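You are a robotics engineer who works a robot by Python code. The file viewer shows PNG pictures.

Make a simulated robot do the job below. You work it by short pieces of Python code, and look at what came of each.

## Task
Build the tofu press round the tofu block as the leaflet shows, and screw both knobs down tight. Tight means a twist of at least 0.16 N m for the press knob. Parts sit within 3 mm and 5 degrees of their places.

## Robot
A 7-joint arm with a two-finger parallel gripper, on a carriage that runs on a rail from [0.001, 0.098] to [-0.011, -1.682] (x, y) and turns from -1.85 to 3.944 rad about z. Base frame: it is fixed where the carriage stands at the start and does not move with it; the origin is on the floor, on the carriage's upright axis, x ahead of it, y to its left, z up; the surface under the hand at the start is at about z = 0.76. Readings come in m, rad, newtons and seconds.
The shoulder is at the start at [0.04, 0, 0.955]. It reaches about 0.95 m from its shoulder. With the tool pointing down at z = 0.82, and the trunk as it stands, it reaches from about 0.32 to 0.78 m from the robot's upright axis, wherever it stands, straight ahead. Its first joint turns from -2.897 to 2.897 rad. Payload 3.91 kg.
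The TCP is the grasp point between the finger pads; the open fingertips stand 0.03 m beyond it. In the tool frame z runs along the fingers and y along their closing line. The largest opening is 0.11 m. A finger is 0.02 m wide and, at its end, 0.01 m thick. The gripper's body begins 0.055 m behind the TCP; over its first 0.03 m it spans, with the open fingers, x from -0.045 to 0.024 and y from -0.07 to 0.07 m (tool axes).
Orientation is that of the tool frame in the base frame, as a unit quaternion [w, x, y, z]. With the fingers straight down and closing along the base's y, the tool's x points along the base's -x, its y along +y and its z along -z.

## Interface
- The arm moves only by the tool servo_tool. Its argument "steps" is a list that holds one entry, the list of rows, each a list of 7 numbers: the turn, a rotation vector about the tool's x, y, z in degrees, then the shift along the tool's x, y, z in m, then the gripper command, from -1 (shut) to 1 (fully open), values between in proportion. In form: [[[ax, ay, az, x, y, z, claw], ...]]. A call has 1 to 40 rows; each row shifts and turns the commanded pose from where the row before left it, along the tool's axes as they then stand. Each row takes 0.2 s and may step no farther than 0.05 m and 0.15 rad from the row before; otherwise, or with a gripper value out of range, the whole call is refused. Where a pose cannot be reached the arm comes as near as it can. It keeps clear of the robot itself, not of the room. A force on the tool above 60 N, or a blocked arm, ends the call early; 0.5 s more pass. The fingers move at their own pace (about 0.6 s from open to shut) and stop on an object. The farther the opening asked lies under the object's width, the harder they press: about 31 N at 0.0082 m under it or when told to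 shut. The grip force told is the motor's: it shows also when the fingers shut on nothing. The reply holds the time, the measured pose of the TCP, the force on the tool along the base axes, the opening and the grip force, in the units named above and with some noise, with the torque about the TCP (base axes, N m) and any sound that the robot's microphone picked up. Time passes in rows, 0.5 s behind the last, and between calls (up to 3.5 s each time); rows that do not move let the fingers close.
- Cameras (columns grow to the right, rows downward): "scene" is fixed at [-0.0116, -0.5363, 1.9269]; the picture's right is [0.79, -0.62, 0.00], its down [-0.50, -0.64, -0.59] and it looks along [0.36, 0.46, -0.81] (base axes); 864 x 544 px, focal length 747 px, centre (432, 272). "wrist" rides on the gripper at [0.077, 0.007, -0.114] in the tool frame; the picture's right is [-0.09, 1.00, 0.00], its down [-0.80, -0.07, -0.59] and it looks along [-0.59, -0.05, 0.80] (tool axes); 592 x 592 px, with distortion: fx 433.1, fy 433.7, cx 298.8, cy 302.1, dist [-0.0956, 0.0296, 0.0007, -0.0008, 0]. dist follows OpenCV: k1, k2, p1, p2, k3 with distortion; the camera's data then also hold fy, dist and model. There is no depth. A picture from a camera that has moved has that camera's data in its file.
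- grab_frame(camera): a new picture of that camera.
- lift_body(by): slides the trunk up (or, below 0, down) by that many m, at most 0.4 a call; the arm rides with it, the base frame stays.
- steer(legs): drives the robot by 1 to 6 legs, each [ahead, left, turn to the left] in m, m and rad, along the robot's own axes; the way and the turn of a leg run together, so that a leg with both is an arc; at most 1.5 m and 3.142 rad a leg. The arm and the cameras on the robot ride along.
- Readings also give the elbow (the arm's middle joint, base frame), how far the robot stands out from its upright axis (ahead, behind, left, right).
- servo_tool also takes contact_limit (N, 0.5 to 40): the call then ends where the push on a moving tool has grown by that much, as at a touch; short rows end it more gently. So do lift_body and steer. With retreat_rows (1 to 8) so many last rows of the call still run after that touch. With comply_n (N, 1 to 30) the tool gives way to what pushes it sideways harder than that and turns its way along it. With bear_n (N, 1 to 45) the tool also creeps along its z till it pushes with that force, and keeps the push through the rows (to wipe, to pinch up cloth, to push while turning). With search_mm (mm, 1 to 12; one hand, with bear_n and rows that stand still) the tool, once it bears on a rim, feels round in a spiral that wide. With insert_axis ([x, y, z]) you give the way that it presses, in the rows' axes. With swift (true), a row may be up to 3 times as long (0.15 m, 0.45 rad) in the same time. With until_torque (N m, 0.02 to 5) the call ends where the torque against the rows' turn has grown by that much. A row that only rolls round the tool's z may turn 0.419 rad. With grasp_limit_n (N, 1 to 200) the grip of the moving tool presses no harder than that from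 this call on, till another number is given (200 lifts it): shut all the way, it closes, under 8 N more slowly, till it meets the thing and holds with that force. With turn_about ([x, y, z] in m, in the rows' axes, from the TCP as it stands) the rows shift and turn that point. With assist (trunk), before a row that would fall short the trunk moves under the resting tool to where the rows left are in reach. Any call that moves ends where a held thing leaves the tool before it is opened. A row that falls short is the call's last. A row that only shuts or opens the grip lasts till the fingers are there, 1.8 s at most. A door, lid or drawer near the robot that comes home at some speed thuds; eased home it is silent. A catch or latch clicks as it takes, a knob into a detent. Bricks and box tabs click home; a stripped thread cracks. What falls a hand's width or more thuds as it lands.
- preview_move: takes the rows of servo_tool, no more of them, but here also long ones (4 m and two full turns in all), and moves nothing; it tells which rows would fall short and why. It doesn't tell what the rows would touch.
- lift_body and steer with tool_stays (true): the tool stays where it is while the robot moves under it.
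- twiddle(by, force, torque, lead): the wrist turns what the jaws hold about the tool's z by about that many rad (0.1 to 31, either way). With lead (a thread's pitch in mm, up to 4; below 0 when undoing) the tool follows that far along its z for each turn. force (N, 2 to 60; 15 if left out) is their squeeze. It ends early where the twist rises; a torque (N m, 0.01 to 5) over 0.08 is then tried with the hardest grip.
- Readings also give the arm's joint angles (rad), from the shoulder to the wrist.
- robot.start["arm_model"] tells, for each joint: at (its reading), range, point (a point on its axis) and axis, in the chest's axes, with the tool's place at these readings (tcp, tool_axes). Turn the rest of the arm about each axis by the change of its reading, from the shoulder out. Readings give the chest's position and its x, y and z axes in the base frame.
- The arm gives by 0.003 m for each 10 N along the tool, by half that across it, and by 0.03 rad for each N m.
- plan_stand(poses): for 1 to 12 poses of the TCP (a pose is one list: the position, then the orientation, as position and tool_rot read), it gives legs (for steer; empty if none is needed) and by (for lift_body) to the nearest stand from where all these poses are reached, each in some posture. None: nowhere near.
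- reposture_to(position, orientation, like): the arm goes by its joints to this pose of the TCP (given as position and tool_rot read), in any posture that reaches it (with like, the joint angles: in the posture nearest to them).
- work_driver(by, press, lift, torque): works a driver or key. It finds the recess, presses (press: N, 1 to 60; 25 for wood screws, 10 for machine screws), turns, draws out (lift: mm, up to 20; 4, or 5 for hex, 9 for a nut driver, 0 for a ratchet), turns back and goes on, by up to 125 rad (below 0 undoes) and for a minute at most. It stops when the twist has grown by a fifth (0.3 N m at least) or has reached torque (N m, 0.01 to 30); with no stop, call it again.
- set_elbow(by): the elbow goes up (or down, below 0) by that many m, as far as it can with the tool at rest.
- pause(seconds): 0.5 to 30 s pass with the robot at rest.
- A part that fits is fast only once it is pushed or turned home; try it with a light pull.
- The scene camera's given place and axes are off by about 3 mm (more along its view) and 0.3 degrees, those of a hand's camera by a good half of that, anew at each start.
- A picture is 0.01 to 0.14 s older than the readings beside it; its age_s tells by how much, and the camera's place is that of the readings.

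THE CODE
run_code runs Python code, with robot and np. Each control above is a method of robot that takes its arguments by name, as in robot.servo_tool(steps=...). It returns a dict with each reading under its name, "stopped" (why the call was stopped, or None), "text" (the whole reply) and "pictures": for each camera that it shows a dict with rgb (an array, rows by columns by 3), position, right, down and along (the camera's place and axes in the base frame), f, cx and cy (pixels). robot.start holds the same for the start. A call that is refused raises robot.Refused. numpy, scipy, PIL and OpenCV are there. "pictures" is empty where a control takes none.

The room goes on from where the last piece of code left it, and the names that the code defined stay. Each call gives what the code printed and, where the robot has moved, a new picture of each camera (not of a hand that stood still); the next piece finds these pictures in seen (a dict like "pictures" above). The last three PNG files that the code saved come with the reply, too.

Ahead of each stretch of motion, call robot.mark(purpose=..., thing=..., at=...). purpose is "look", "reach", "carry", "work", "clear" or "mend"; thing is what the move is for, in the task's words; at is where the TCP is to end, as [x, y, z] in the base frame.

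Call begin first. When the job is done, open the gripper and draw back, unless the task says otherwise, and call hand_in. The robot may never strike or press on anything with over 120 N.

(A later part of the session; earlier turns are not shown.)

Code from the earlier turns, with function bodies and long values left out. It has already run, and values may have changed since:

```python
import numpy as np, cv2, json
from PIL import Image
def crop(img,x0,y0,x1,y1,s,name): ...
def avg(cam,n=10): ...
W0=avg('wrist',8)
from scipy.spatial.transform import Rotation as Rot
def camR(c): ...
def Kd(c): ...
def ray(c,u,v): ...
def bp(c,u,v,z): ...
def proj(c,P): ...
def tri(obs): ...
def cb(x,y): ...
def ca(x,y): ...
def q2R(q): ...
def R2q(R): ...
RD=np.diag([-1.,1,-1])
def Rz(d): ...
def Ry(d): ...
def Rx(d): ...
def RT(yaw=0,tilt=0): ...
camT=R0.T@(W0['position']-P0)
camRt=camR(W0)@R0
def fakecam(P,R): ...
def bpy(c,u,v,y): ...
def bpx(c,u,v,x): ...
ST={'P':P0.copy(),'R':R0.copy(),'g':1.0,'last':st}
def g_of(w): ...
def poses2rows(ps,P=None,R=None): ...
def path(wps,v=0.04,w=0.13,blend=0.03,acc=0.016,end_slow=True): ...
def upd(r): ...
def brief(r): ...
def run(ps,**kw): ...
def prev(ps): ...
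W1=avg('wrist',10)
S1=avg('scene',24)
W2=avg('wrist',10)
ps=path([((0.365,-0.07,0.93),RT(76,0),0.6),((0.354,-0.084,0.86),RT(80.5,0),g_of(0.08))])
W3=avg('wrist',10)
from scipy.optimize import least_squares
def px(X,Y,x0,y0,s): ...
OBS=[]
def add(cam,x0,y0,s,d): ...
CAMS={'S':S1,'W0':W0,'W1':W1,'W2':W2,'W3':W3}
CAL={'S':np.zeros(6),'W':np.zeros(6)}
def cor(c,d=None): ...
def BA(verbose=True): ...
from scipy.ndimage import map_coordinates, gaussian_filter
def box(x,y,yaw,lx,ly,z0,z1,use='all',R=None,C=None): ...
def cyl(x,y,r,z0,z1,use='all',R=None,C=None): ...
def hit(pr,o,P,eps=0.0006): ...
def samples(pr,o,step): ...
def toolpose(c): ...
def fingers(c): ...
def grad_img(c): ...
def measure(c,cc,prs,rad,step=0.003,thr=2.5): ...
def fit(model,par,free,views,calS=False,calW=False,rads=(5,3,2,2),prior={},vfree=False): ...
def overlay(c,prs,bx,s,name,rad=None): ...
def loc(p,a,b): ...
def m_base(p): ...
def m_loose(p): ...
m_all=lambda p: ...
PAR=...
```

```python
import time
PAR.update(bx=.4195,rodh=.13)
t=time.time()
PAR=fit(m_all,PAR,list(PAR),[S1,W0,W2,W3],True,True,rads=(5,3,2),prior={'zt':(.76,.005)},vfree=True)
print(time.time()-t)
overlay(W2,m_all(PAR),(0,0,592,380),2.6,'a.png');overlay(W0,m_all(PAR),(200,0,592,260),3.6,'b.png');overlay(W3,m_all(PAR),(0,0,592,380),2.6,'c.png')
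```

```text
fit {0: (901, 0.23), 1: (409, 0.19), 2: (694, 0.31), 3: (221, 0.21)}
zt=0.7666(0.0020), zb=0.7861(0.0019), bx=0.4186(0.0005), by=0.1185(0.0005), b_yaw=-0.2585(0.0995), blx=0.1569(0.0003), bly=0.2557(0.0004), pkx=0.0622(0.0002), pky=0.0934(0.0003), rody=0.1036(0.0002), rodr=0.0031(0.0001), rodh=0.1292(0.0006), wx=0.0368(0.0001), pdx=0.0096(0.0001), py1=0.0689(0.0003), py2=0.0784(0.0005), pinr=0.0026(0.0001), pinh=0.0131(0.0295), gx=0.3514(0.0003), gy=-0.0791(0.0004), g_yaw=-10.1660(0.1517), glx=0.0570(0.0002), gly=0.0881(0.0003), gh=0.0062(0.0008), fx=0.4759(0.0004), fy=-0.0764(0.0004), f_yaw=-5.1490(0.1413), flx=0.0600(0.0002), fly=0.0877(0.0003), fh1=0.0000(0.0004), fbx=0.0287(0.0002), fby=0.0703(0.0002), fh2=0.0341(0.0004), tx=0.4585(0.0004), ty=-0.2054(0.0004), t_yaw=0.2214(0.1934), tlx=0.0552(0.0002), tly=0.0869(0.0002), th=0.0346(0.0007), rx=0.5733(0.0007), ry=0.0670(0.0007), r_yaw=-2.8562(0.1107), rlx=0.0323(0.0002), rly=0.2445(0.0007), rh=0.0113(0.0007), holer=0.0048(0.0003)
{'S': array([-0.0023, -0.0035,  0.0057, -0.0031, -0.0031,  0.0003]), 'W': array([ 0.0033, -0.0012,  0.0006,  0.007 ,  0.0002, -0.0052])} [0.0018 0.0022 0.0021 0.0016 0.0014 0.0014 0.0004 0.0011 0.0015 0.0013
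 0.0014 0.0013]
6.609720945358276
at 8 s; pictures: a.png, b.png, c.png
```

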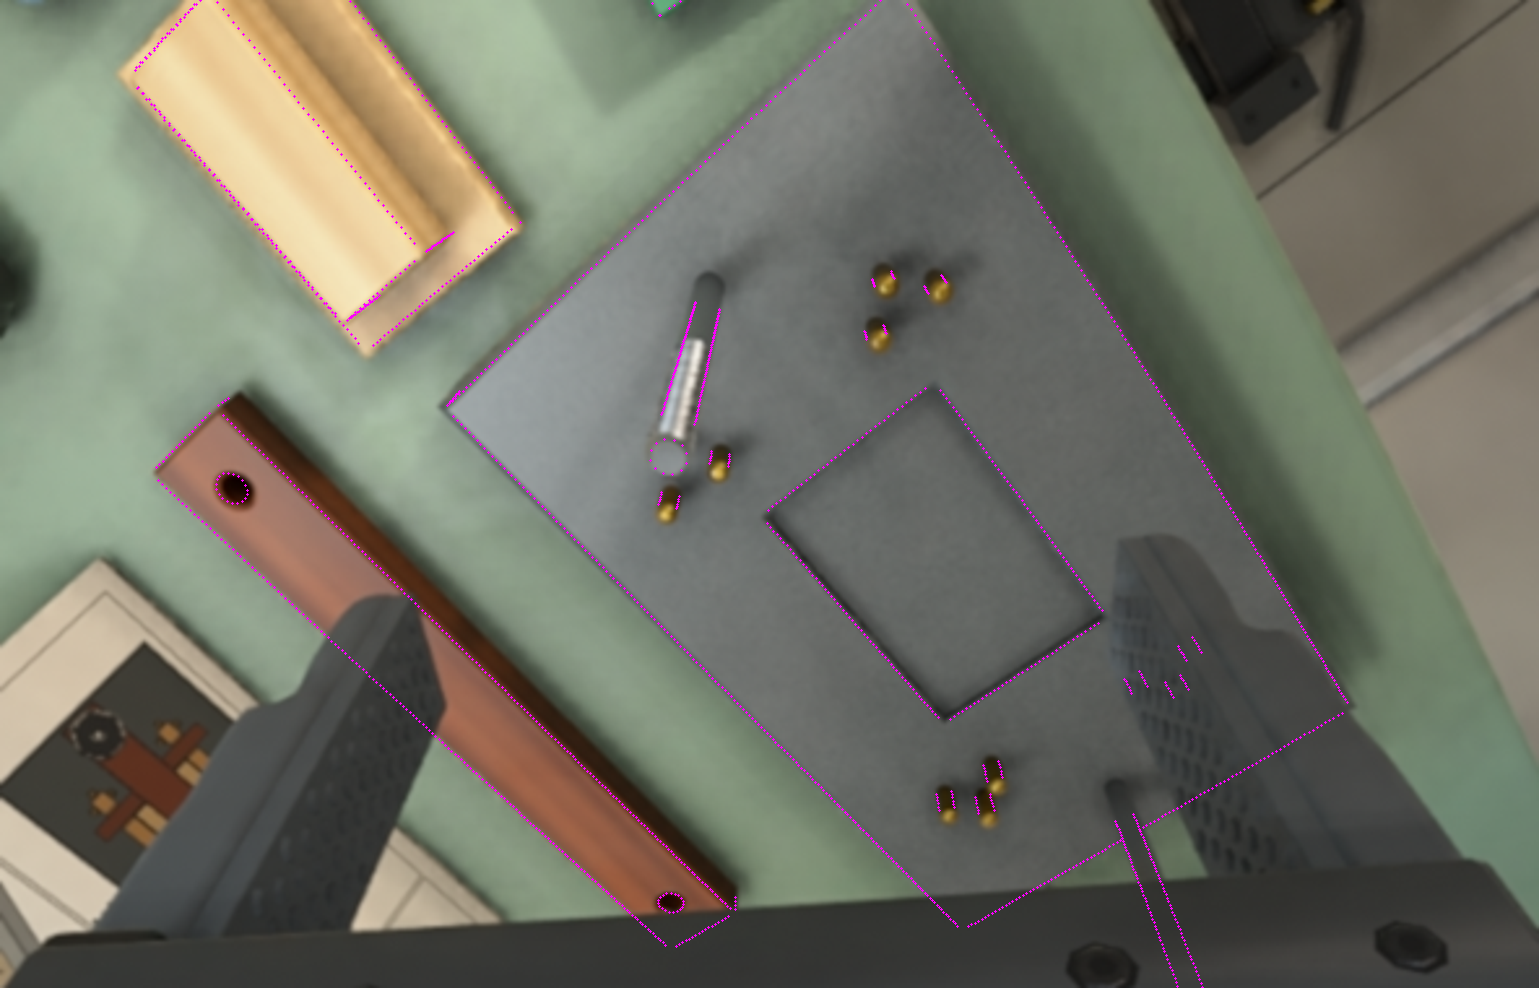

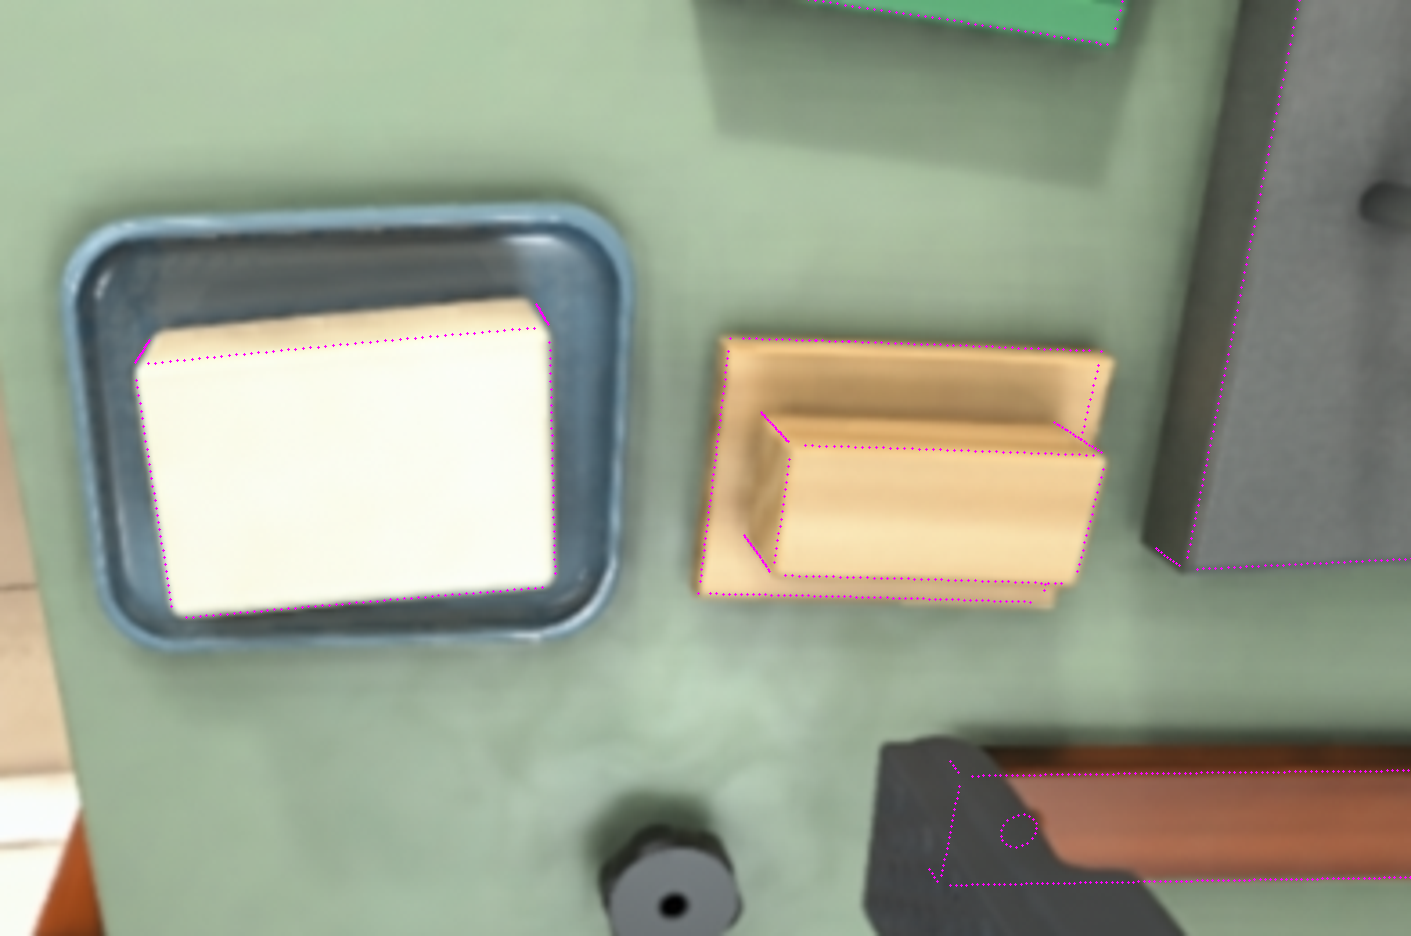

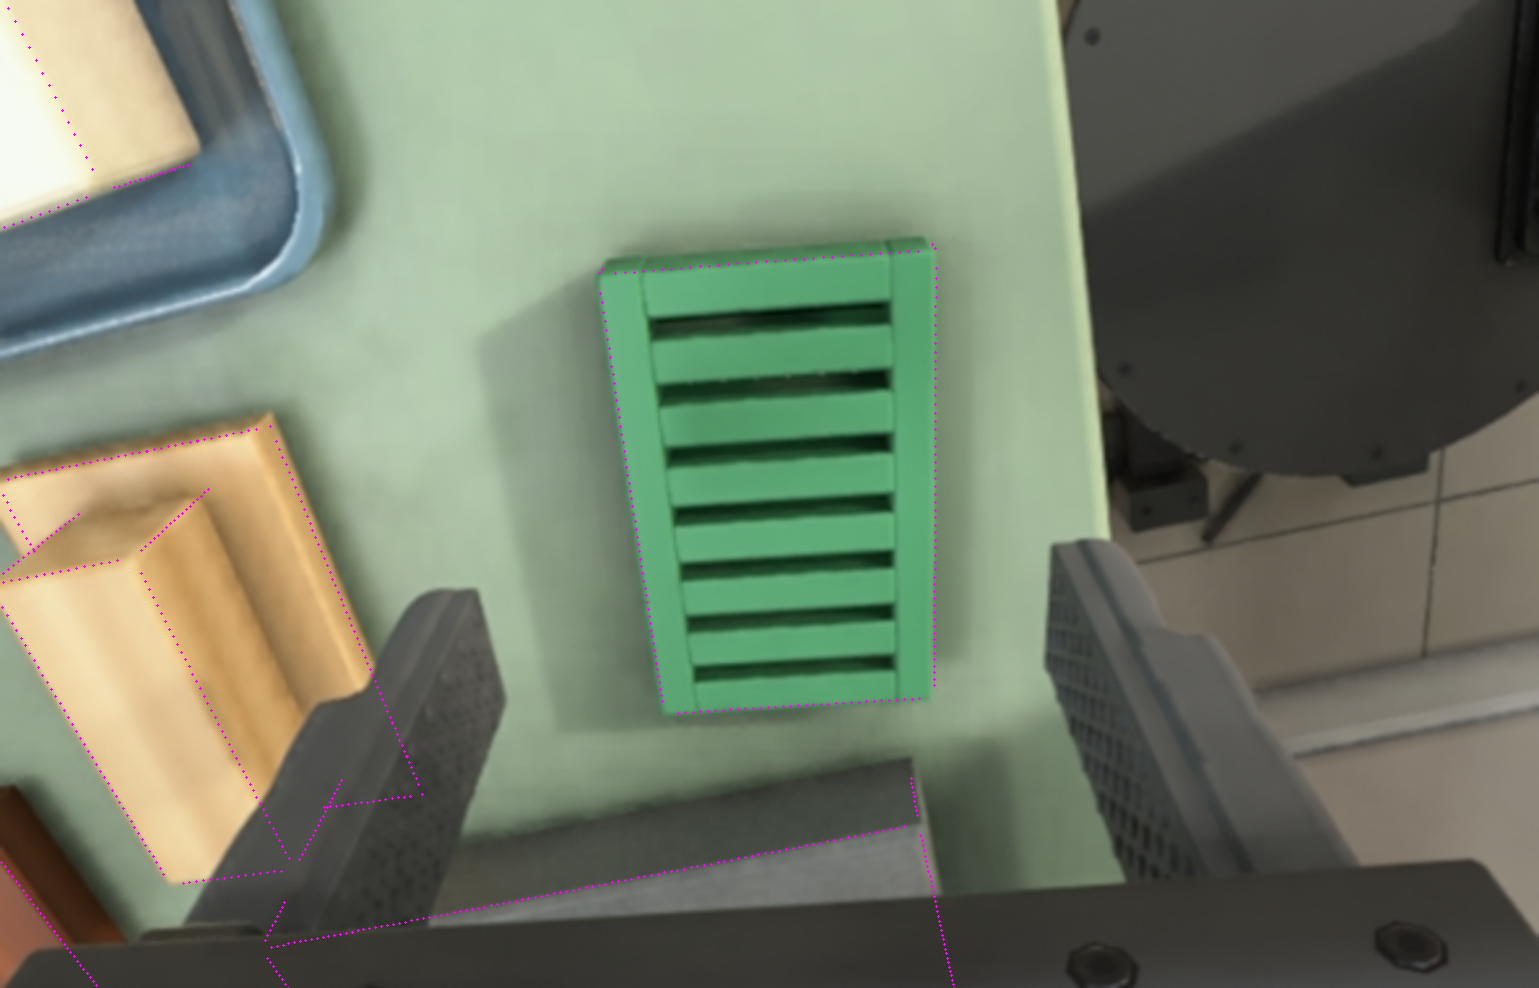

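```python
def m_all(p):
    d={**m_base(p),**m_loose(p)}
    d['plate']['use']='all';d['grid']['use']='all';d['bar']['use']='sil';d['fplate']['use']='sil'
    return d
PAR.update(zt=.761,gh=.012,fh1=.008,fh2=.04,th=.04,rh=.016,flx=.057,rlx=.032)
fr=[k for k in PAR if k not in('pinh',)]
PAR=fit(m_all,PAR,fr,[S1,W0,W2,W3],True,True,rads=(4,3,2,2),prior={'zt':(.76,.005),'fh1':(.008,.001)},vfree=True)
overlay(W2,m_all(PAR),(0,0,592,380),2.6,'a.png');overlay(W0,m_all(PAR),(200,0,592,260),3.6,'b.png');overlay(W3,m_all(PAR),(0,0,592,380),2.6,'c.png')
P,R=toolpose(W3);print(P)
for cc in (W3,cor(W3)):
    print(((proj(cc,[P+R@np.array([a,b,.03]) for b in(-.04,.04) for a in (.01,-.01)])+.5)*2.6).round())
```

```text
fit {0: (982, 0.19), 1: (396, 0.21), 2: (692, 0.25), 3: (270, 0.18)}
zt=0.7617(0.0019), zb=0.7874(0.0019), bx=0.4191(0.0005), by=0.1192(0.0005), b_yaw=-0.2176(0.0958), blx=0.1580(0.0003), bly=0.2562(0.0004), pkx=0.0623(0.0002), pky=0.0938(0.0003), rody=0.1039(0.0002), rodr=0.0032(0.0001), rodh=0.1283(0.0006), wx=0.0369(0.0001), pdx=0.0097(0.0001), py1=0.0689(0.0003), py2=0.0782(0.0005), pinr=0.0026(0.0001), gx=0.3516(0.0003), gy=-0.0791(0.0004), g_yaw=-10.2397(0.1440), glx=0.0570(0.0002), gly=0.0882(0.0003), gh=0.0128(0.0004), fx=0.4761(0.0004), fy=-0.0764(0.0004), f_yaw=-4.9362(0.1554), flx=0.0569(0.0003), fly=0.0845(0.0003), fh1=0.0089(0.0006), fbx=0.0285(0.0001), fby=0.0705(0.0002), fh2=0.0406(0.0003), tx=0.4589(0.0004), ty=-0.2053(0.0004), t_yaw=0.2300(0.1903), tlx=0.0553(0.0002), tly=0.0869(0.0002), th=0.0408(0.0005), rx=0.5751(0.0006), ry=0.0685(0.0007), r_yaw=-3.2183(0.1018), rlx=0.0333(0.0004), rly=0.2472(0.0007), rh=0.0152(0.0006), holer=0.0048(0.0002)
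{'S': array([-0.0021, -0.0006,  0.0041,  0.0001, -0.0031,  0.001 ]), 'W': array([ 0.0027, -0.0005, -0.0008,  0.0054,  0.0015, -0.0038])} [0.0017 0.0021 0.002  0.0016 0.0014 0.0014 0.0004 0.0011 0.0015 0.0012
 0.0013 0.0013]
[ 0.3538 -0.0843  0.8611]
[[ 495.  579.]
 [ 525.  699.]
 [1065.  533.]
 [1057.  659.]]
[[ 477.  589.]
 [ 508.  707.]
 [1043.  545.]
 [1037.  670.]]
at 8 s; pictures: a.png, b.png, c.png
```

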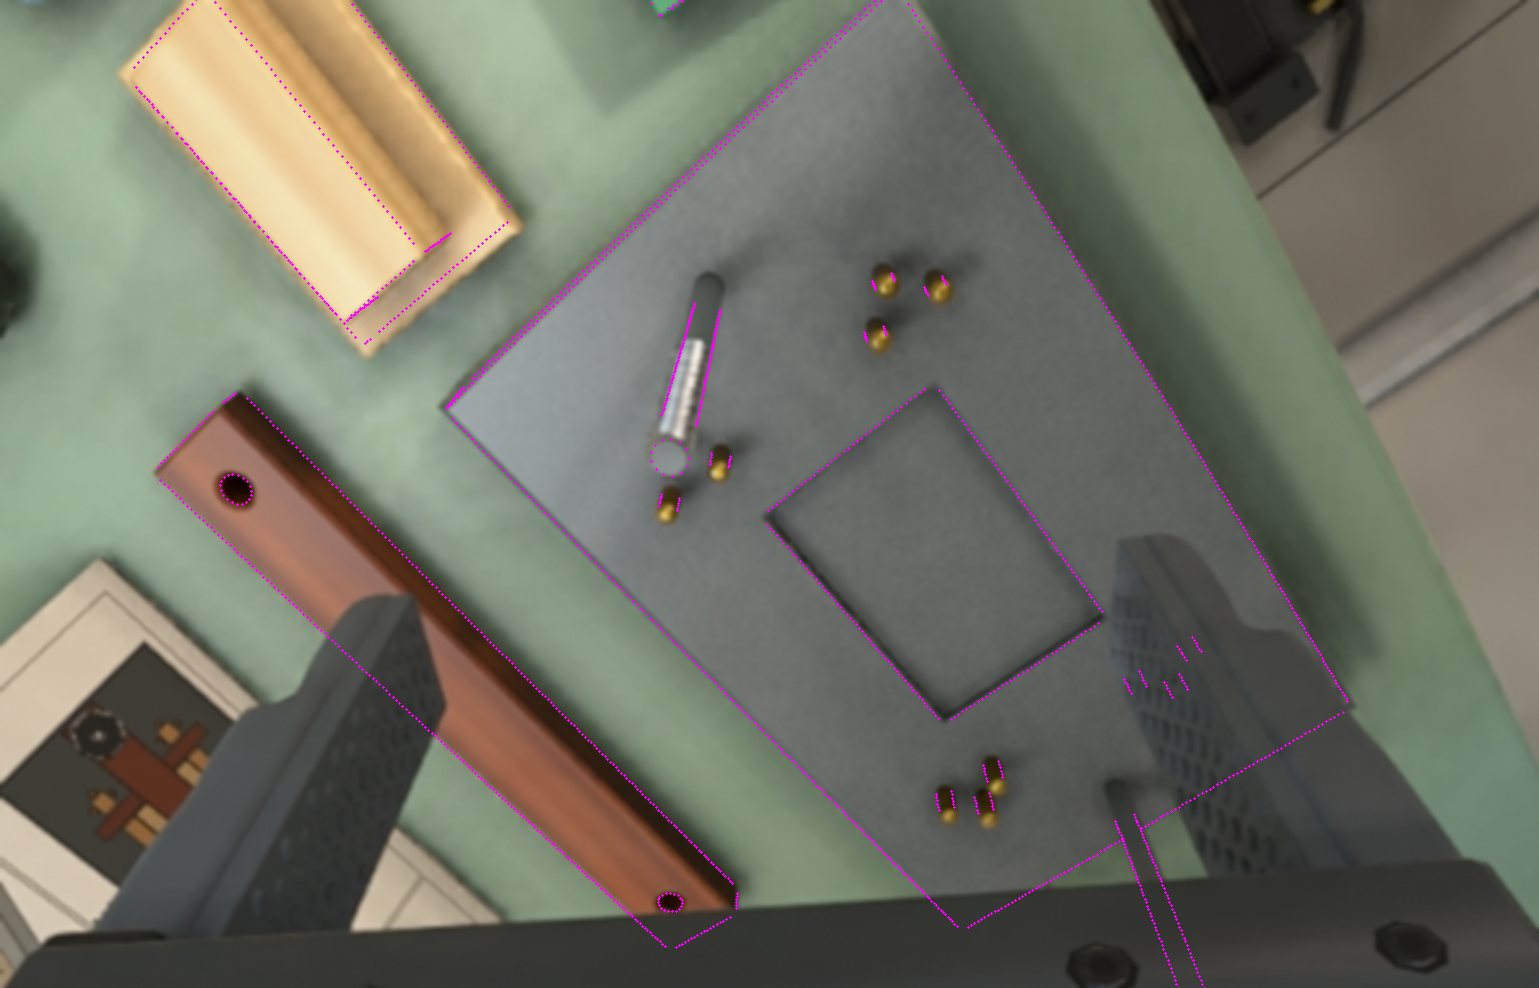

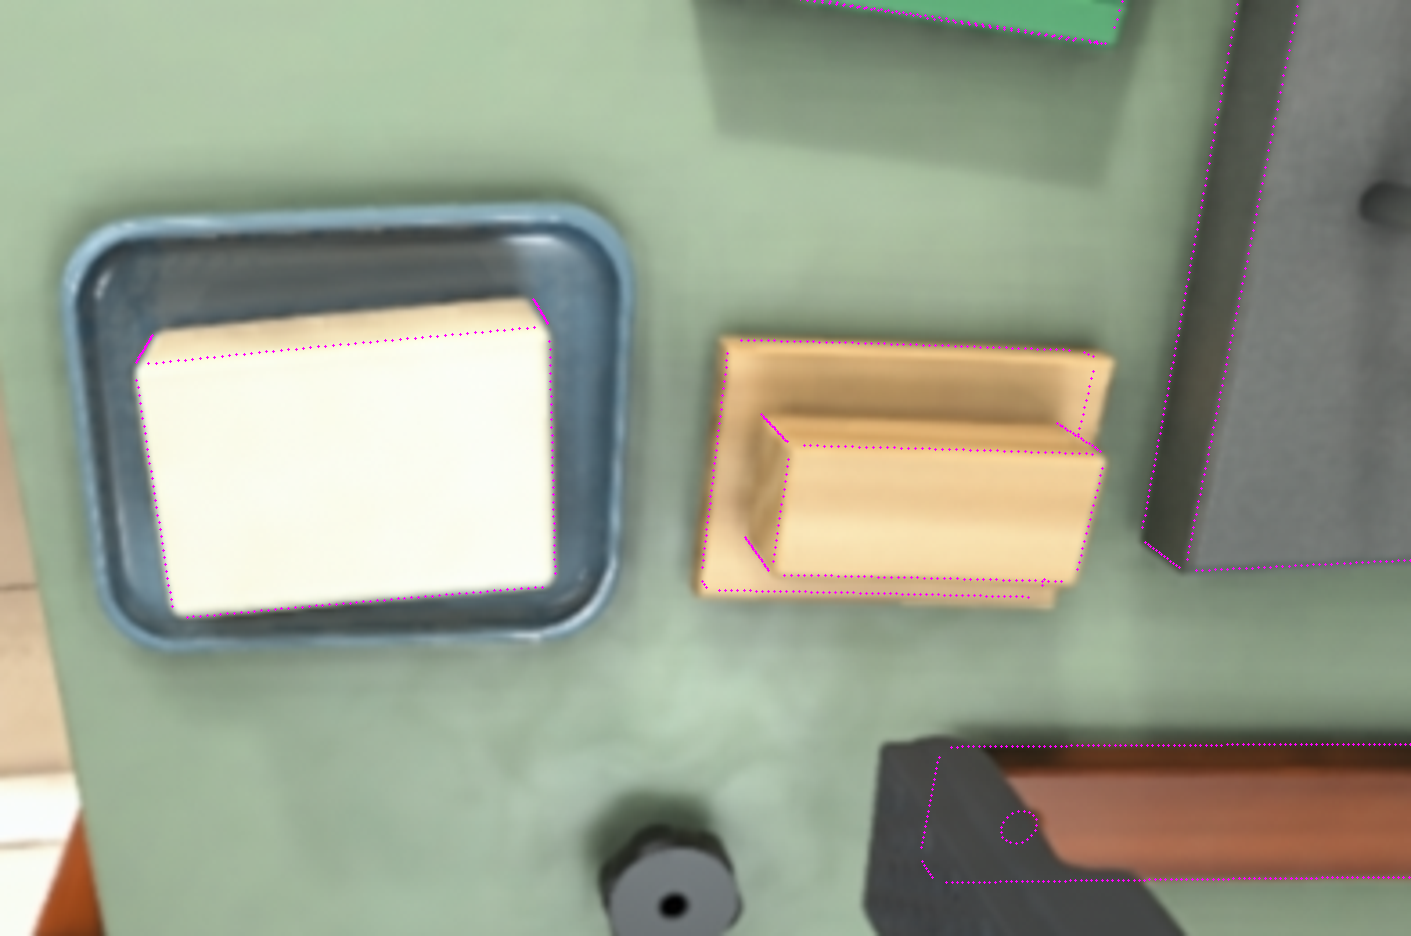

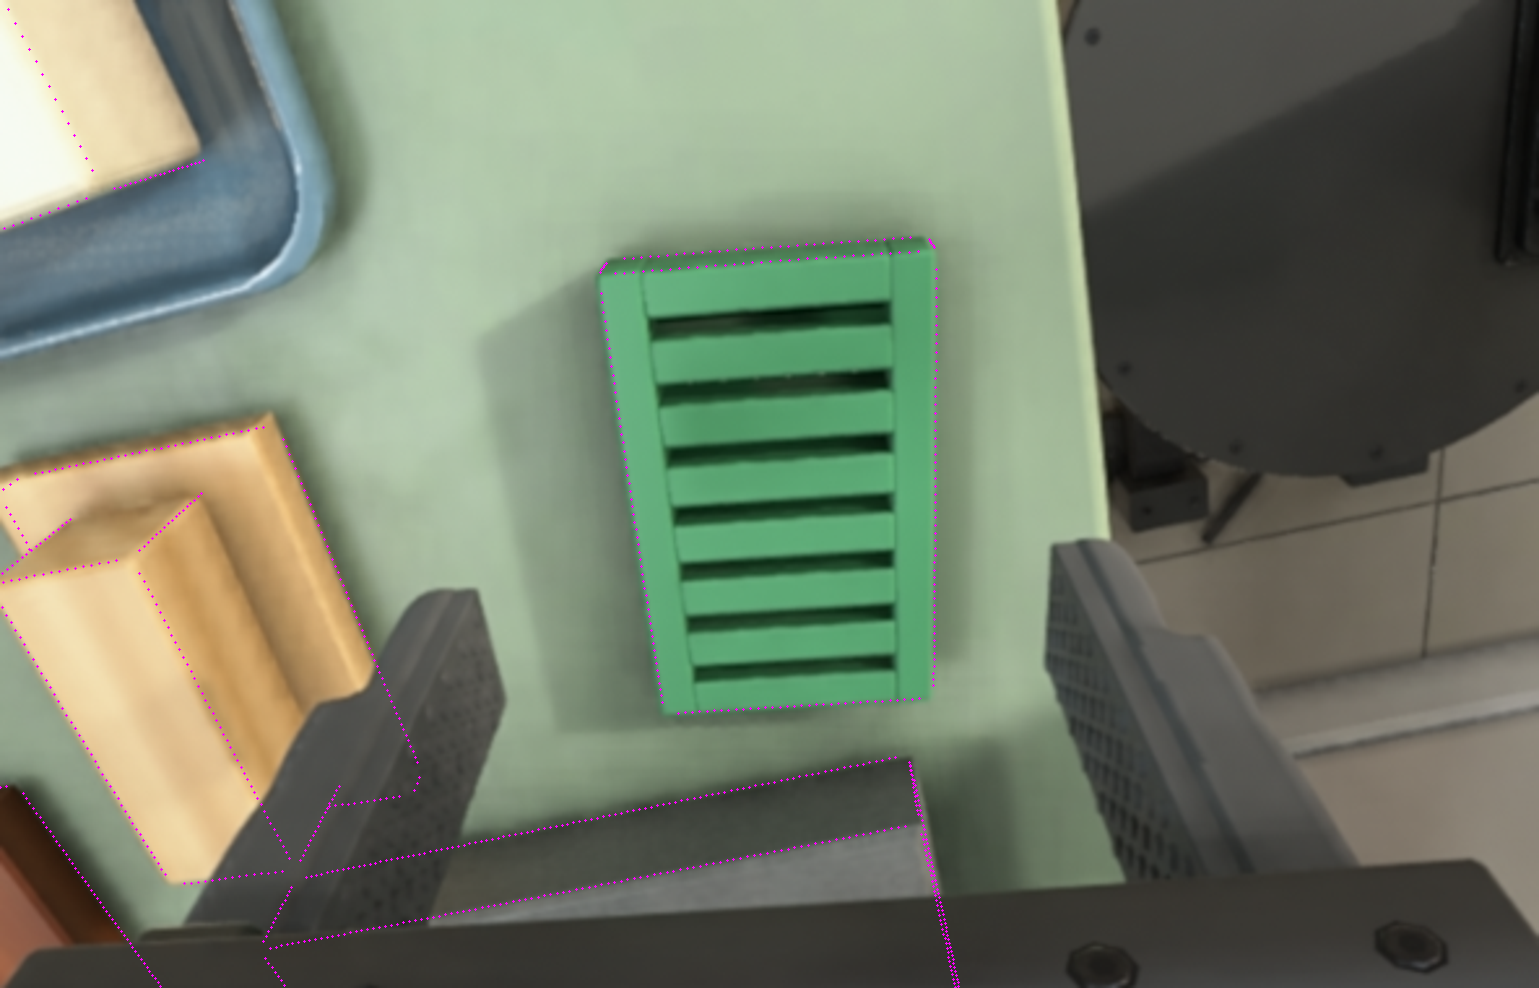

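```python
fr=[robot.grab_frame(camera='wrist')['pictures']['wrist'] for i in range(4)]
for f in fr: print(f['position'],f['along'],f['right'])
def avg(cam,n=8):
    ps=[robot.grab_frame(camera=cam)['pictures'][cam] for i in range(n)]
    d=dict(ps[-1]); d['rgb']=np.mean([q['rgb'].astype(float) for q in ps],0).round().astype(np.uint8)
    for k in('position','right','down','along'): d[k]=np.mean([q[k] for q in ps],0)
    d['w']=ST['last']['gripper_width']; d['Pc']=ST['P'].copy(); d['Rc']=ST['R'].copy(); return d
def hold(n,g): return [(ST['P'].copy(),ST['R'].copy(),g)]*n
def seq(*parts):
    """chain path pieces: each part is a function giving poses from the state reached so far"""
    sv=dict(ST);out=[]
    for f in parts:
        ps=f();out+=ps;ST['P'],ST['R'],ST['g']=ps[-1][0].copy(),ps[-1][1].copy(),ps[-1][2]
    ST.update(sv);return out
G=np.array([PAR['gx'],PAR['gy'],0.7965]);RG=RT(90+PAR['g_yaw'])
robot.mark(purpose='reach',thing='green drain grid',at=G.tolist())
ps=seq(lambda:path([(G+[0,0,.03],RG,g_of(.074)),(G,RG,g_of(.072))],v=.025),lambda:hold(1,g_of(.072)),lambda:hold(1,-1))
r=run(ps)
```

```text
[ 0.3352 -0.1589  0.9755] [ 0.1484  0.5761 -0.8038] [-0.9681  0.2502  0.0006]
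[ 0.3352 -0.1589  0.9755] [ 0.1484  0.5761 -0.8038] [-0.9681  0.2502  0.0006]
[ 0.3352 -0.1589  0.9755] [ 0.1484  0.5761 -0.8038] [-0.9681  0.2502  0.0006]
[ 0.3352 -0.1589  0.9755] [ 0.1484  0.5761 -0.8038] [-0.9681  0.2502  0.0006]
t 9.7 pos [0.3522, -0.0787, 0.7979] rot [ 0.   0.  79.7] F [0.4, -0.1, 0.3] T [-0.01, -0.03, 0.01] w 0.0573 gf 30.6 stop None
    mean force: [-0.08, 0.04, 0.11]
    joint angles: [0.134, 0.265, -0.122, 2.443, 0.075, 0.436, -1.712]
    joints allow a turn about the tool's z of: [5.76, -2.443]
at 10 s; pictures: scene, wrist
```

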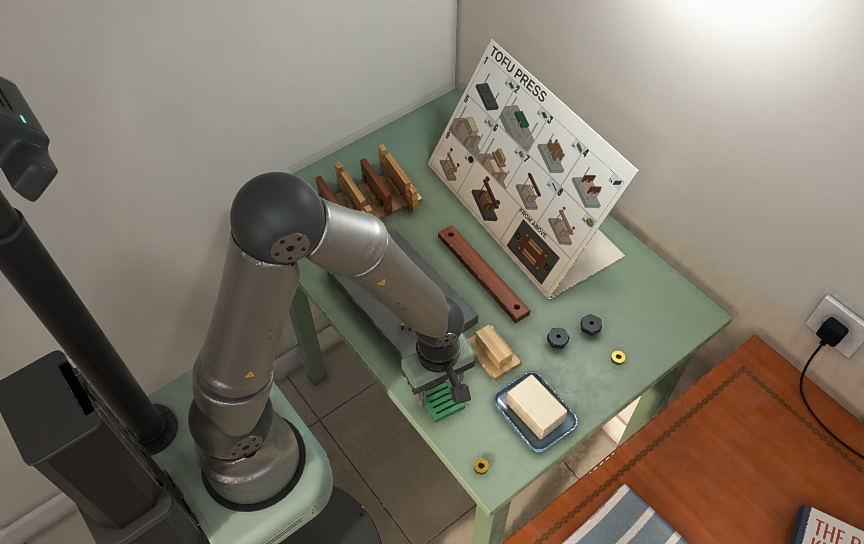

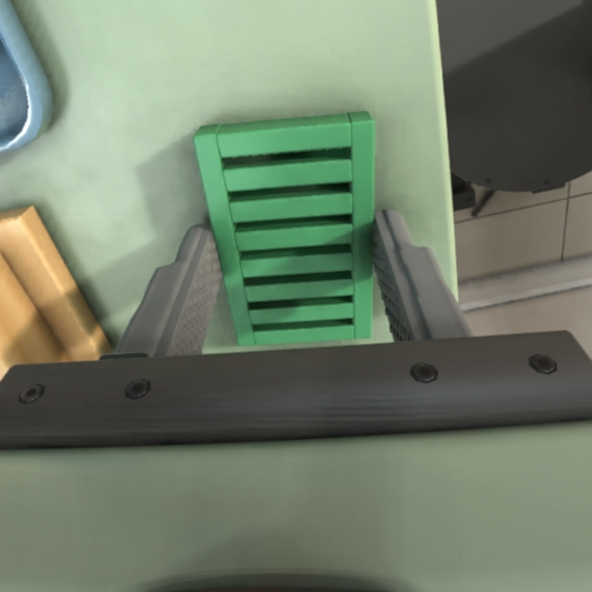

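```python
W4=avg('wrist')
c=r['pictures']['wrist'];print(r['position'],toolpose(c)[0],toolpose(seen['wrist'])[0],toolpose(W4)[0],ST['P'])
print(Rot.from_matrix(toolpose(W4)[1]@RD.T).as_rotvec(degrees=True))
for w in (W1,W2,W3): print(toolpose(w)[0],Rot.from_matrix(toolpose(w)[1]@RD.T).as_rotvec(degrees=True))
print(robot.grab_frame(camera='wrist')['text'])
p4=fit(lambda p:{'grid':m_all(p)['grid']},PAR,['gx','gy','g_yaw','zt'],[W4],rads=(8,4,2))
overlay(W4,m_all(p4),(0,0,592,380),2.6,'a.png')
```

```text
Traceback (most recent call last):
  File "code15", line 3, in <module>
    c=r['pictures']['wrist'];print(r['position'],toolpose(c)[0],toolpose(seen['wrist'])[0],toolpose(W4)[0],ST['P'])
      ~~~~~~~~~~~~~^^^^^^^^^
KeyError: 'wrist'
at 10 s; pictures: none, as the robot has not moved
```

```python
print(r['position'],toolpose(seen['wrist'])[0],toolpose(W4)[0],ST['P'])
print(Rot.from_matrix(toolpose(W4)[1]@RD.T).as_rotvec(degrees=True))
for w in (W1,W2,W3): print(toolpose(w)[0],Rot.from_matrix(toolpose(w)[1]@RD.T).as_rotvec(degrees=True))
print(robot.grab_frame(camera='wrist')['text'])
p4=fit(lambda p:{'grid':m_all(p)['grid']},PAR,['gx','gy','g_yaw','zt'],[W4],rads=(8,4,2))
overlay(W4,m_all(p4),(0,0,592,380),2.6,'a.png')
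```

```text
[0.3522, -0.0787, 0.7979] [ 0.3515 -0.08    0.7972] [ 0.3515 -0.08    0.7972] [ 0.3516 -0.0791  0.7965]
[ 0.1142  0.0897 79.758 ]
[0.52   0.1315 1.0996] [ -0.0364 -29.8538  -0.1232]
[0.4137 0.0346 0.985 ] [-0.1706  0.0714 54.9847]
[ 0.3538 -0.0843  0.8611] [ 0.1453  0.0587 80.5852]
taken
fit {0: (81, 0.28)}
gx=0.3507(0.0001), gy=-0.0790(0.0001), g_yaw=-10.1845(0.1232), zt=0.7602(0.0003)
at 10 s; pictures: a.png
```

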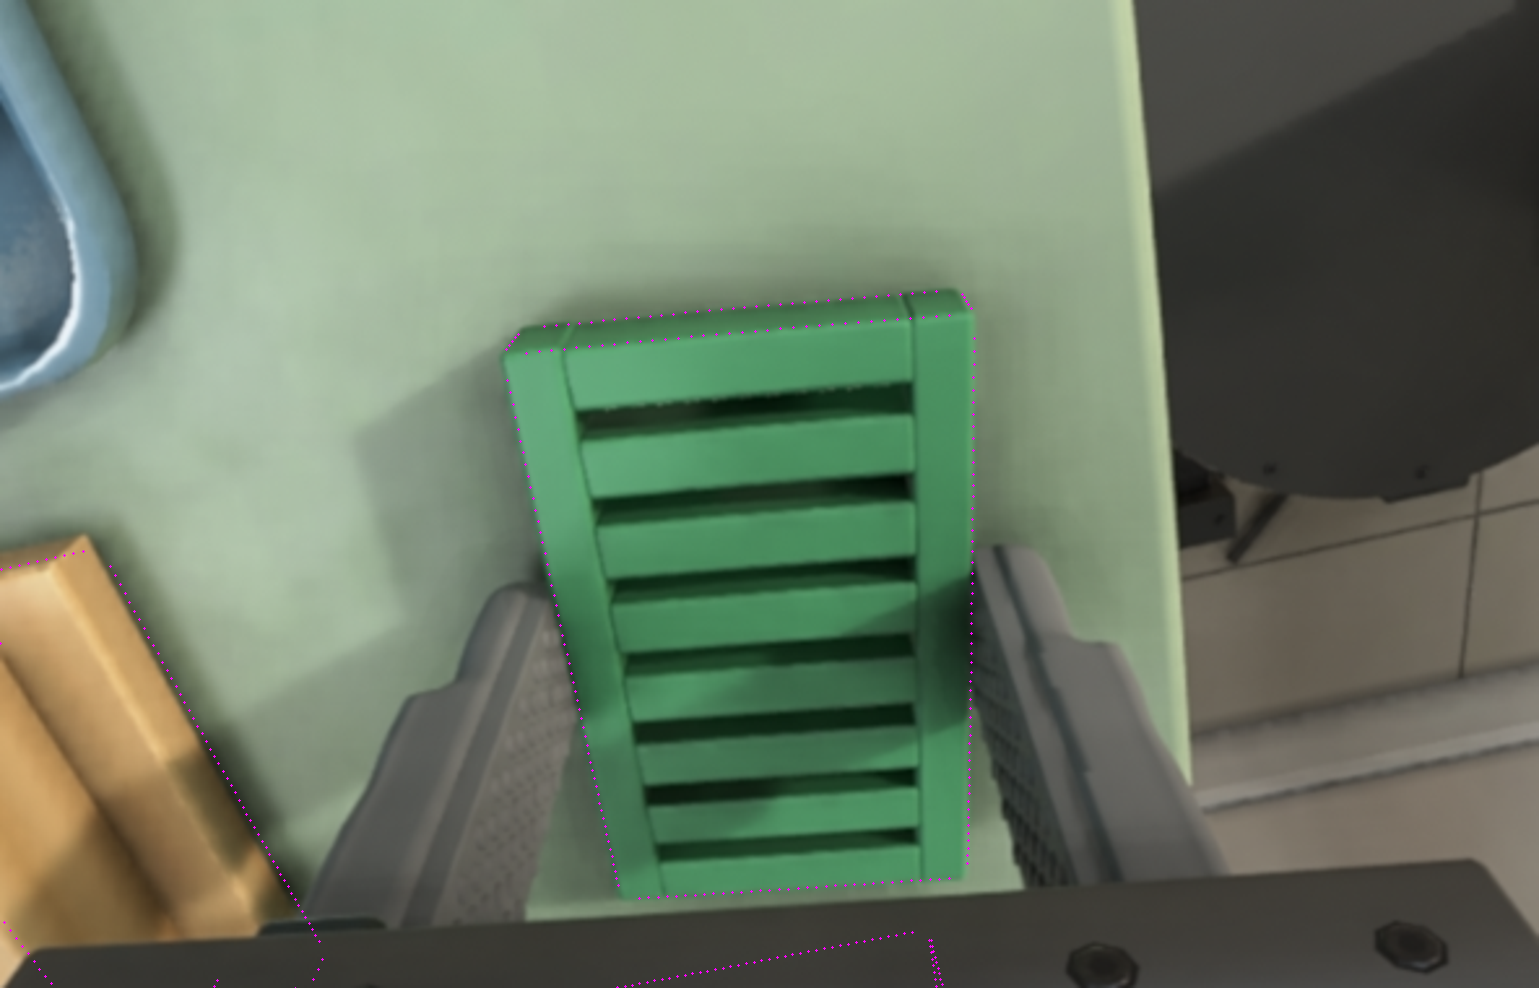

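```python
def bpt(c,u,v,axis,val):
    P,R=toolpose(c);cc=cor(c);o=R.T@(cc['position']-P);d=R.T@ray(cc,u,v);return o+d*(val-o[axis])/d[axis]
for X,Y in [(497,592),(456,681),(409,699),(320,875),(1040,560),(1070,638),(1115,645),(1222,865)]: print(bpt(W4,*px(X,Y,0,0,2.6),0,.01))
def tb(P,R,c,h,Rl=np.eye(3)): return dict(t='b',C=P+R@np.array(c,float),R=R@Rl,h=np.array(h,float),use='all')
def hand(P,R,w):
    d={}
    for s in(-1,1):
        d['tip%d'%s]=tb(P,R,(0,s*(w/2+.005),.015),(.0105,.0055,.015))
        d['fin%d'%s]=tb(P,R,(0,s*(w/2+.0095),-.024),(.012,.0095,.031))
    d['body']=tb(P,R,(-.0105,0,-.07),(.0345,.07,.015)); d['body2']=tb(P,R,(0,0,-.14),(.05,.075,.055))
    d['cam']=tb(P,R,camT-camRt[2]*.013,(.016,.016,.016),camRt.T); return d
def sdf(pr,X):
    L=(X-pr['C'])@pr['R']
    q=np.abs(L)-pr['h'] if pr['t']=='b' else np.c_[np.hypot(L[:,0],L[:,1])-pr['h'][0],np.abs(L[:,2])-pr['h'][2]]
    return np.linalg.norm(np.maximum(q,0),axis=1)+np.minimum(q.max(1),0)
def pts(pr,st=0.004):
    h=pr['h'];out=[]
    if pr['t']=='b':
        for k in range(3):
            i,j=[a for a in range(3) if a!=k]
            for si in(-1,1):
                for sj in(-1,1):
                    t=np.linspace(-h[k],h[k],max(2,int(2*h[k]/st)+1));u=np.zeros((len(t),3));u[:,k]=t;u[:,i]=si*h[i];u[:,j]=sj*h[j];out.append(u)
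        L=np.vstack(out)
    else: L=np.array([[h[0]*np.cos(a),h[0]*np.sin(a),z] for a in np.linspace(0,6.283,8,endpoint=False) for z in np.linspace(-h[2],h[2],max(2,int(2*h[2]/st)))])
    return pr['C']+L@pr['R'].T
def clear(ps,env,held=None,w=None,top=6,sub=3):
    EP={k:pts(v) for k,v in env.items()};best={};Pp,Rp,gp=ST['P'],ST['R'],ST['g']
    for i,(P1,R1,g1) in enumerate(ps):
        for t in np.linspace(0,1,sub+1)[1:]:
            P=Pp+(P1-Pp)*t;R=Rp@Rot.from_rotvec(Rot.from_matrix(Rp.T@R1).as_rotvec()*t).as_matrix();ww=w if w is not None else ((gp+(g1-gp)*t)+1)*.055
            H=hand(P,R,ww)
            if held: H['held']=tb(P,R,*held)
            for a,h in H.items():
                hp=None
                for b,e in env.items():
                    if sdf(e,h['C'][None])[0]-np.linalg.norm(h['h'])>.03: continue
                    if hp is None: hp=pts(h,.008)
                    dd=min(sdf(h,EP[b]).min(),sdf(e,hp).min())
                    if dd<best.get((a,b),(9,))[0]: best[(a,b)]=(dd,i)
        Pp,Rp,gp=P1,R1,g1
    print('n',len(ps),'clear:',[(k,round(v[0]*1000,1),v[1]) for k,v in sorted(best.items(),key=lambda kv:kv[1][0])[:top]])
ENV={k:v for k,v in m_all(PAR).items() if k not in('pocket','grid','hole1','hole-1')}
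B=np.array([PAR['bx'],PAR['by'],0]);RB=RT(90+PAR['b_yaw'])
ps=path([(G+[0,0,.10],RG,-1),((.375,-.02,.975),RT(83),-1),((.415,.10,.975),RT(89),-1),(B+[0,0,.92],RB,-1),(B+[0,0,.85],RB,-1)],blend=.04)
clear(ps,ENV,held=((0,0,.029),(.044,.0285,.0065)),w=.057)
clear([(B+[0,0,.8185],RB,g_of(.07))],ENV,sub=1)
```

```text
[ 0.01   -0.0367  0.0284]
[ 0.01   -0.0367  0.004 ]
[ 0.01   -0.0418  0.0005]
[ 0.01   -0.0419 -0.0322]
[0.01   0.0387 0.0254]
[0.01   0.0382 0.0036]
[0.01   0.043  0.0012]
[ 0.01    0.0431 -0.0389]
n 14 clear: [(('held', 'rod-1'), np.float64(13.6), 5), (('held', 'plate'), np.float64(23.2), 0), (('tip-1', 'rod-1'), np.float64(26.3), 6), (('held', 'pin1-10'), np.float64(26.3), 13), (('held', 'pin110'), np.float64(26.3), 13), (('held', 'pin-110'), np.float64(26.3), 13)]
n 1 clear: [(('tip-1', 'plate'), np.float64(1.1), 0), (('tip1', 'plate'), np.float64(1.1), 0), (('cam', 'rod-1'), np.float64(13.1), 0), (('fin-1', 'plate'), np.float64(24.1), 0), (('fin1', 'plate'), np.float64(24.1), 0), (('body2', 'rod-1'), np.float64(50.6), 0)]
at 10 s; pictures: none, as the robot has not moved
```

```python
def hand(P,R,w):
    d={}
    for s in(-1,1):
        d['tip%d'%s]=tb(P,R,(0,s*(w/2+.005),.0165),(.0105,.005,.0135))
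        d['fin%d'%s]=tb(P,R,(0,s*(w/2+.0075),-.026),(.0115,.0075,.029))
    d['body']=tb(P,R,(-.0105,0,-.07),(.0345,.07,.015)); d['body2']=tb(P,R,(0,0,-.14),(.05,.075,.055))
    d['cam']=tb(P,R,camT-camRt[2]*.013,(.016,.016,.016),camRt.T); return d
ps=path([(G+[0,0,.11],RG,-1),((.372,-.025,.98),RT(83),-1),((.415,.10,.98),RT(89),-1),(B+[0,0,.92],RB,-1),(B+[0,0,.85],RB,-1)],blend=.04)
robot.mark(purpose='carry',thing='green drain grid',at=(B+[0,0,.8185]).tolist())
r=run(ps)
W5=avg('wrist')
overlay(W5,m_base(PAR),(0,0,592,380),2.6,'a.png')
```

```text
t 12.9 pos [0.4197, 0.12, 0.8492] rot [-0.25  0.25 89.35] F [0.4, 0.6, -1.3] T [-0.03, 0.0, 0.0] w 0.0573 gf 30.9 stop None
    joint angles: [-0.18, 0.283, 0.143, 2.18, -0.072, 0.682, -1.189]
    joints allow a turn about the tool's z of: [5.236, -2.793]
at 13 s; pictures: scene, wrist, a.png
```

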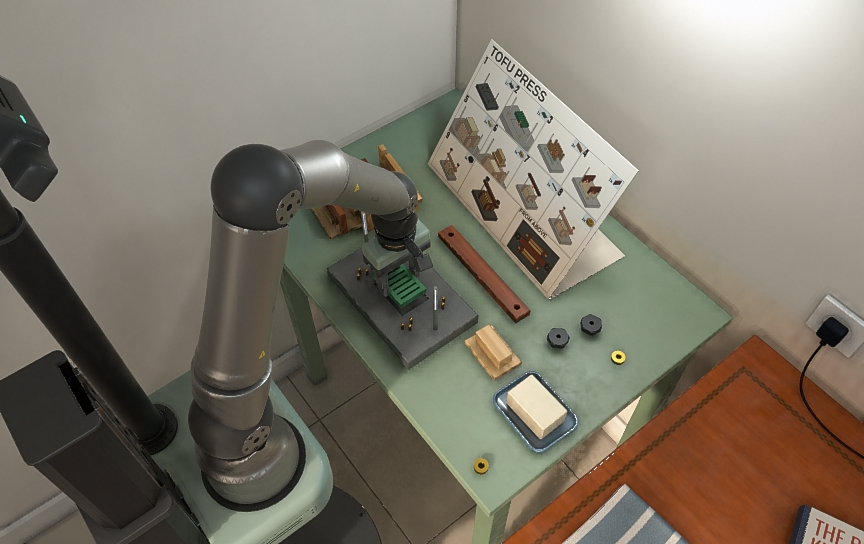

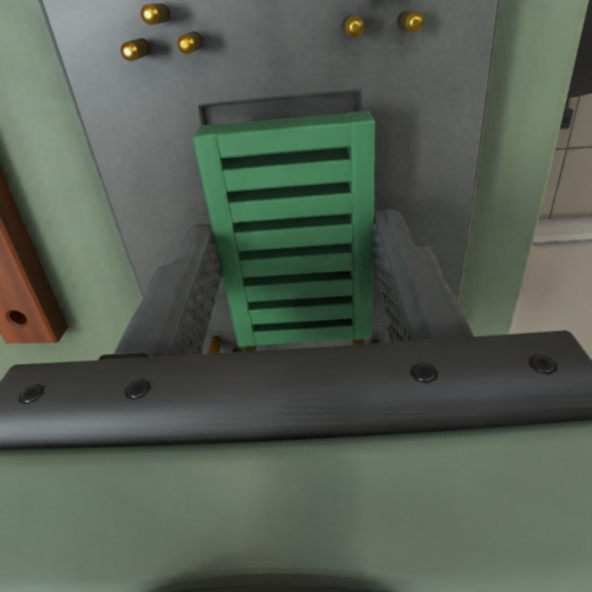

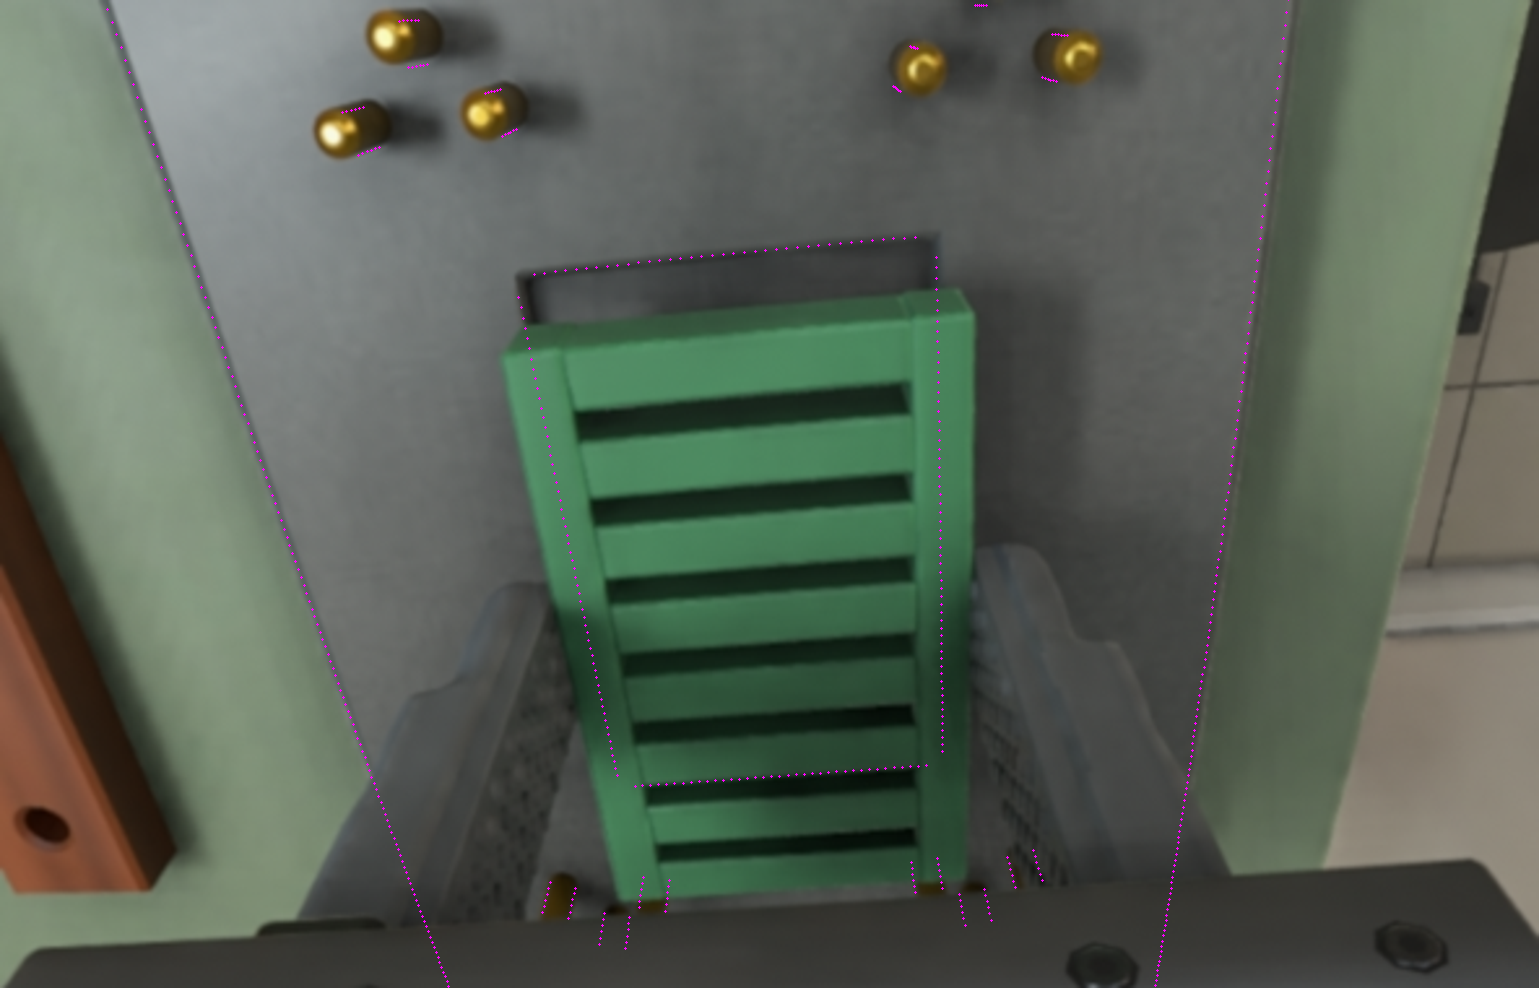

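```python
P5,R5=toolpose(W5)
def m2(p,c):
    d=m_all(p)
    if c is W5 or c is W4:
        P,R=toolpose(c); d['grid']=tb(P,R,(p['hx'],p['hy'],p['hz']),(p['gly']/2,p['glx']/2,p['gh']/2),Rz(p['h_yaw'])@np.diag([1,-1,-1.]))
    return d
PAR.update(hx=0,hy=0,hz=.0302,h_yaw=0,pinr=.003,py2=.0795)
fr=[k for k in PAR if k not in('pinh',)]
PAR=fit(m2,PAR,fr,[S1,W0,W2,W3,W4,W5],True,True,rads=(3,2,2),prior={'zt':(.76,.005),'fh1':(.008,.001),'hy':(0,.0002)},vfree=True)
q=fit(lambda p,c:{k:v for k,v in m2(p,c).items() if k[:3] in('pla','poc','pin','gri')},PAR,['bx','by','b_yaw','zb','hx','hy','h_yaw'],[W5],rads=(3,2))
g=m2(q,W5)['grid'];print('grid',g['C'],Rot.from_matrix(g['R']).as_rotvec(degrees=True),'tool',P5,Rot.from_matrix(R5@RD.T).as_rotvec(degrees=True))
overlay(W5,m2(q,W5),(0,0,592,380),2.6,'a.png')
```

```text
fit {0: (985, 0.19), 1: (397, 0.2), 2: (689, 0.22), 3: (275, 0.19), 4: (88, 0.37), 5: (235, 0.21)}
zt=0.7622(0.0018), zb=0.7877(0.0018), bx=0.4191(0.0002), by=0.1185(0.0003), b_yaw=-0.2882(0.0601), blx=0.1575(0.0002), bly=0.2559(0.0003), pkx=0.0621(0.0002), pky=0.0935(0.0002), rody=0.1039(0.0002), rodr=0.0032(0.0001), rodh=0.1287(0.0005), wx=0.0367(0.0001), pdx=0.0096(0.0001), py1=0.0689(0.0002), py2=0.0785(0.0002), pinr=0.0027(0.0001), gx=0.3519(0.0002), gy=-0.0795(0.0003), g_yaw=-10.1922(0.1271), glx=0.0569(0.0001), gly=0.0881(0.0002), gh=0.0127(0.0003), fx=0.4762(0.0002), fy=-0.0768(0.0003), f_yaw=-4.8989(0.1301), flx=0.0568(0.0003), fly=0.0845(0.0003), fh1=0.0089(0.0006), fbx=0.0285(0.0001), fby=0.0705(0.0002), fh2=0.0405(0.0003), tx=0.4589(0.0003), ty=-0.2057(0.0003), t_yaw=0.2184(0.1741), tlx=0.0552(0.0002), tly=0.0868(0.0002), th=0.0409(0.0005), rx=0.5751(0.0003), ry=0.0679(0.0004), r_yaw=-3.2021(0.0607), rlx=0.0336(0.0002), rly=0.2466(0.0004), rh=0.0146(0.0003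), holer=0.0047(0.0001), hx=-0.0004(0.0003), hy=0.0002(0.0002), hz=0.0299(0.0019), h_yaw=0.0322(0.1031)
{'S': array([-0.0022, -0.0012,  0.0051, -0.0004, -0.0027,  0.0007]), 'W': array([ 0.0022, -0.0008, -0.001 ,  0.0045,  0.0018, -0.004 ])} [0.0016 0.0019 0.0017 0.0014 0.0012 0.001  0.0002 0.0011 0.0015 0.001
 0.001  0.0007]
fit {0: (183, 0.26)}
bx=0.4191(0.0001), by=0.1185(0.0001), b_yaw=-0.3832(0.0878), zb=0.7877(0.0001), hx=-0.0004(0.0001), hy=0.0003(0.0001), h_yaw=0.0585(0.1128)
grid [0.417  0.1186 0.8185] [ -0.3861  -0.2327 -90.5467] tool [0.4174 0.1184 0.8485] [-0.2319  0.3852 89.511 ]
at 13 s; pictures: a.png
```

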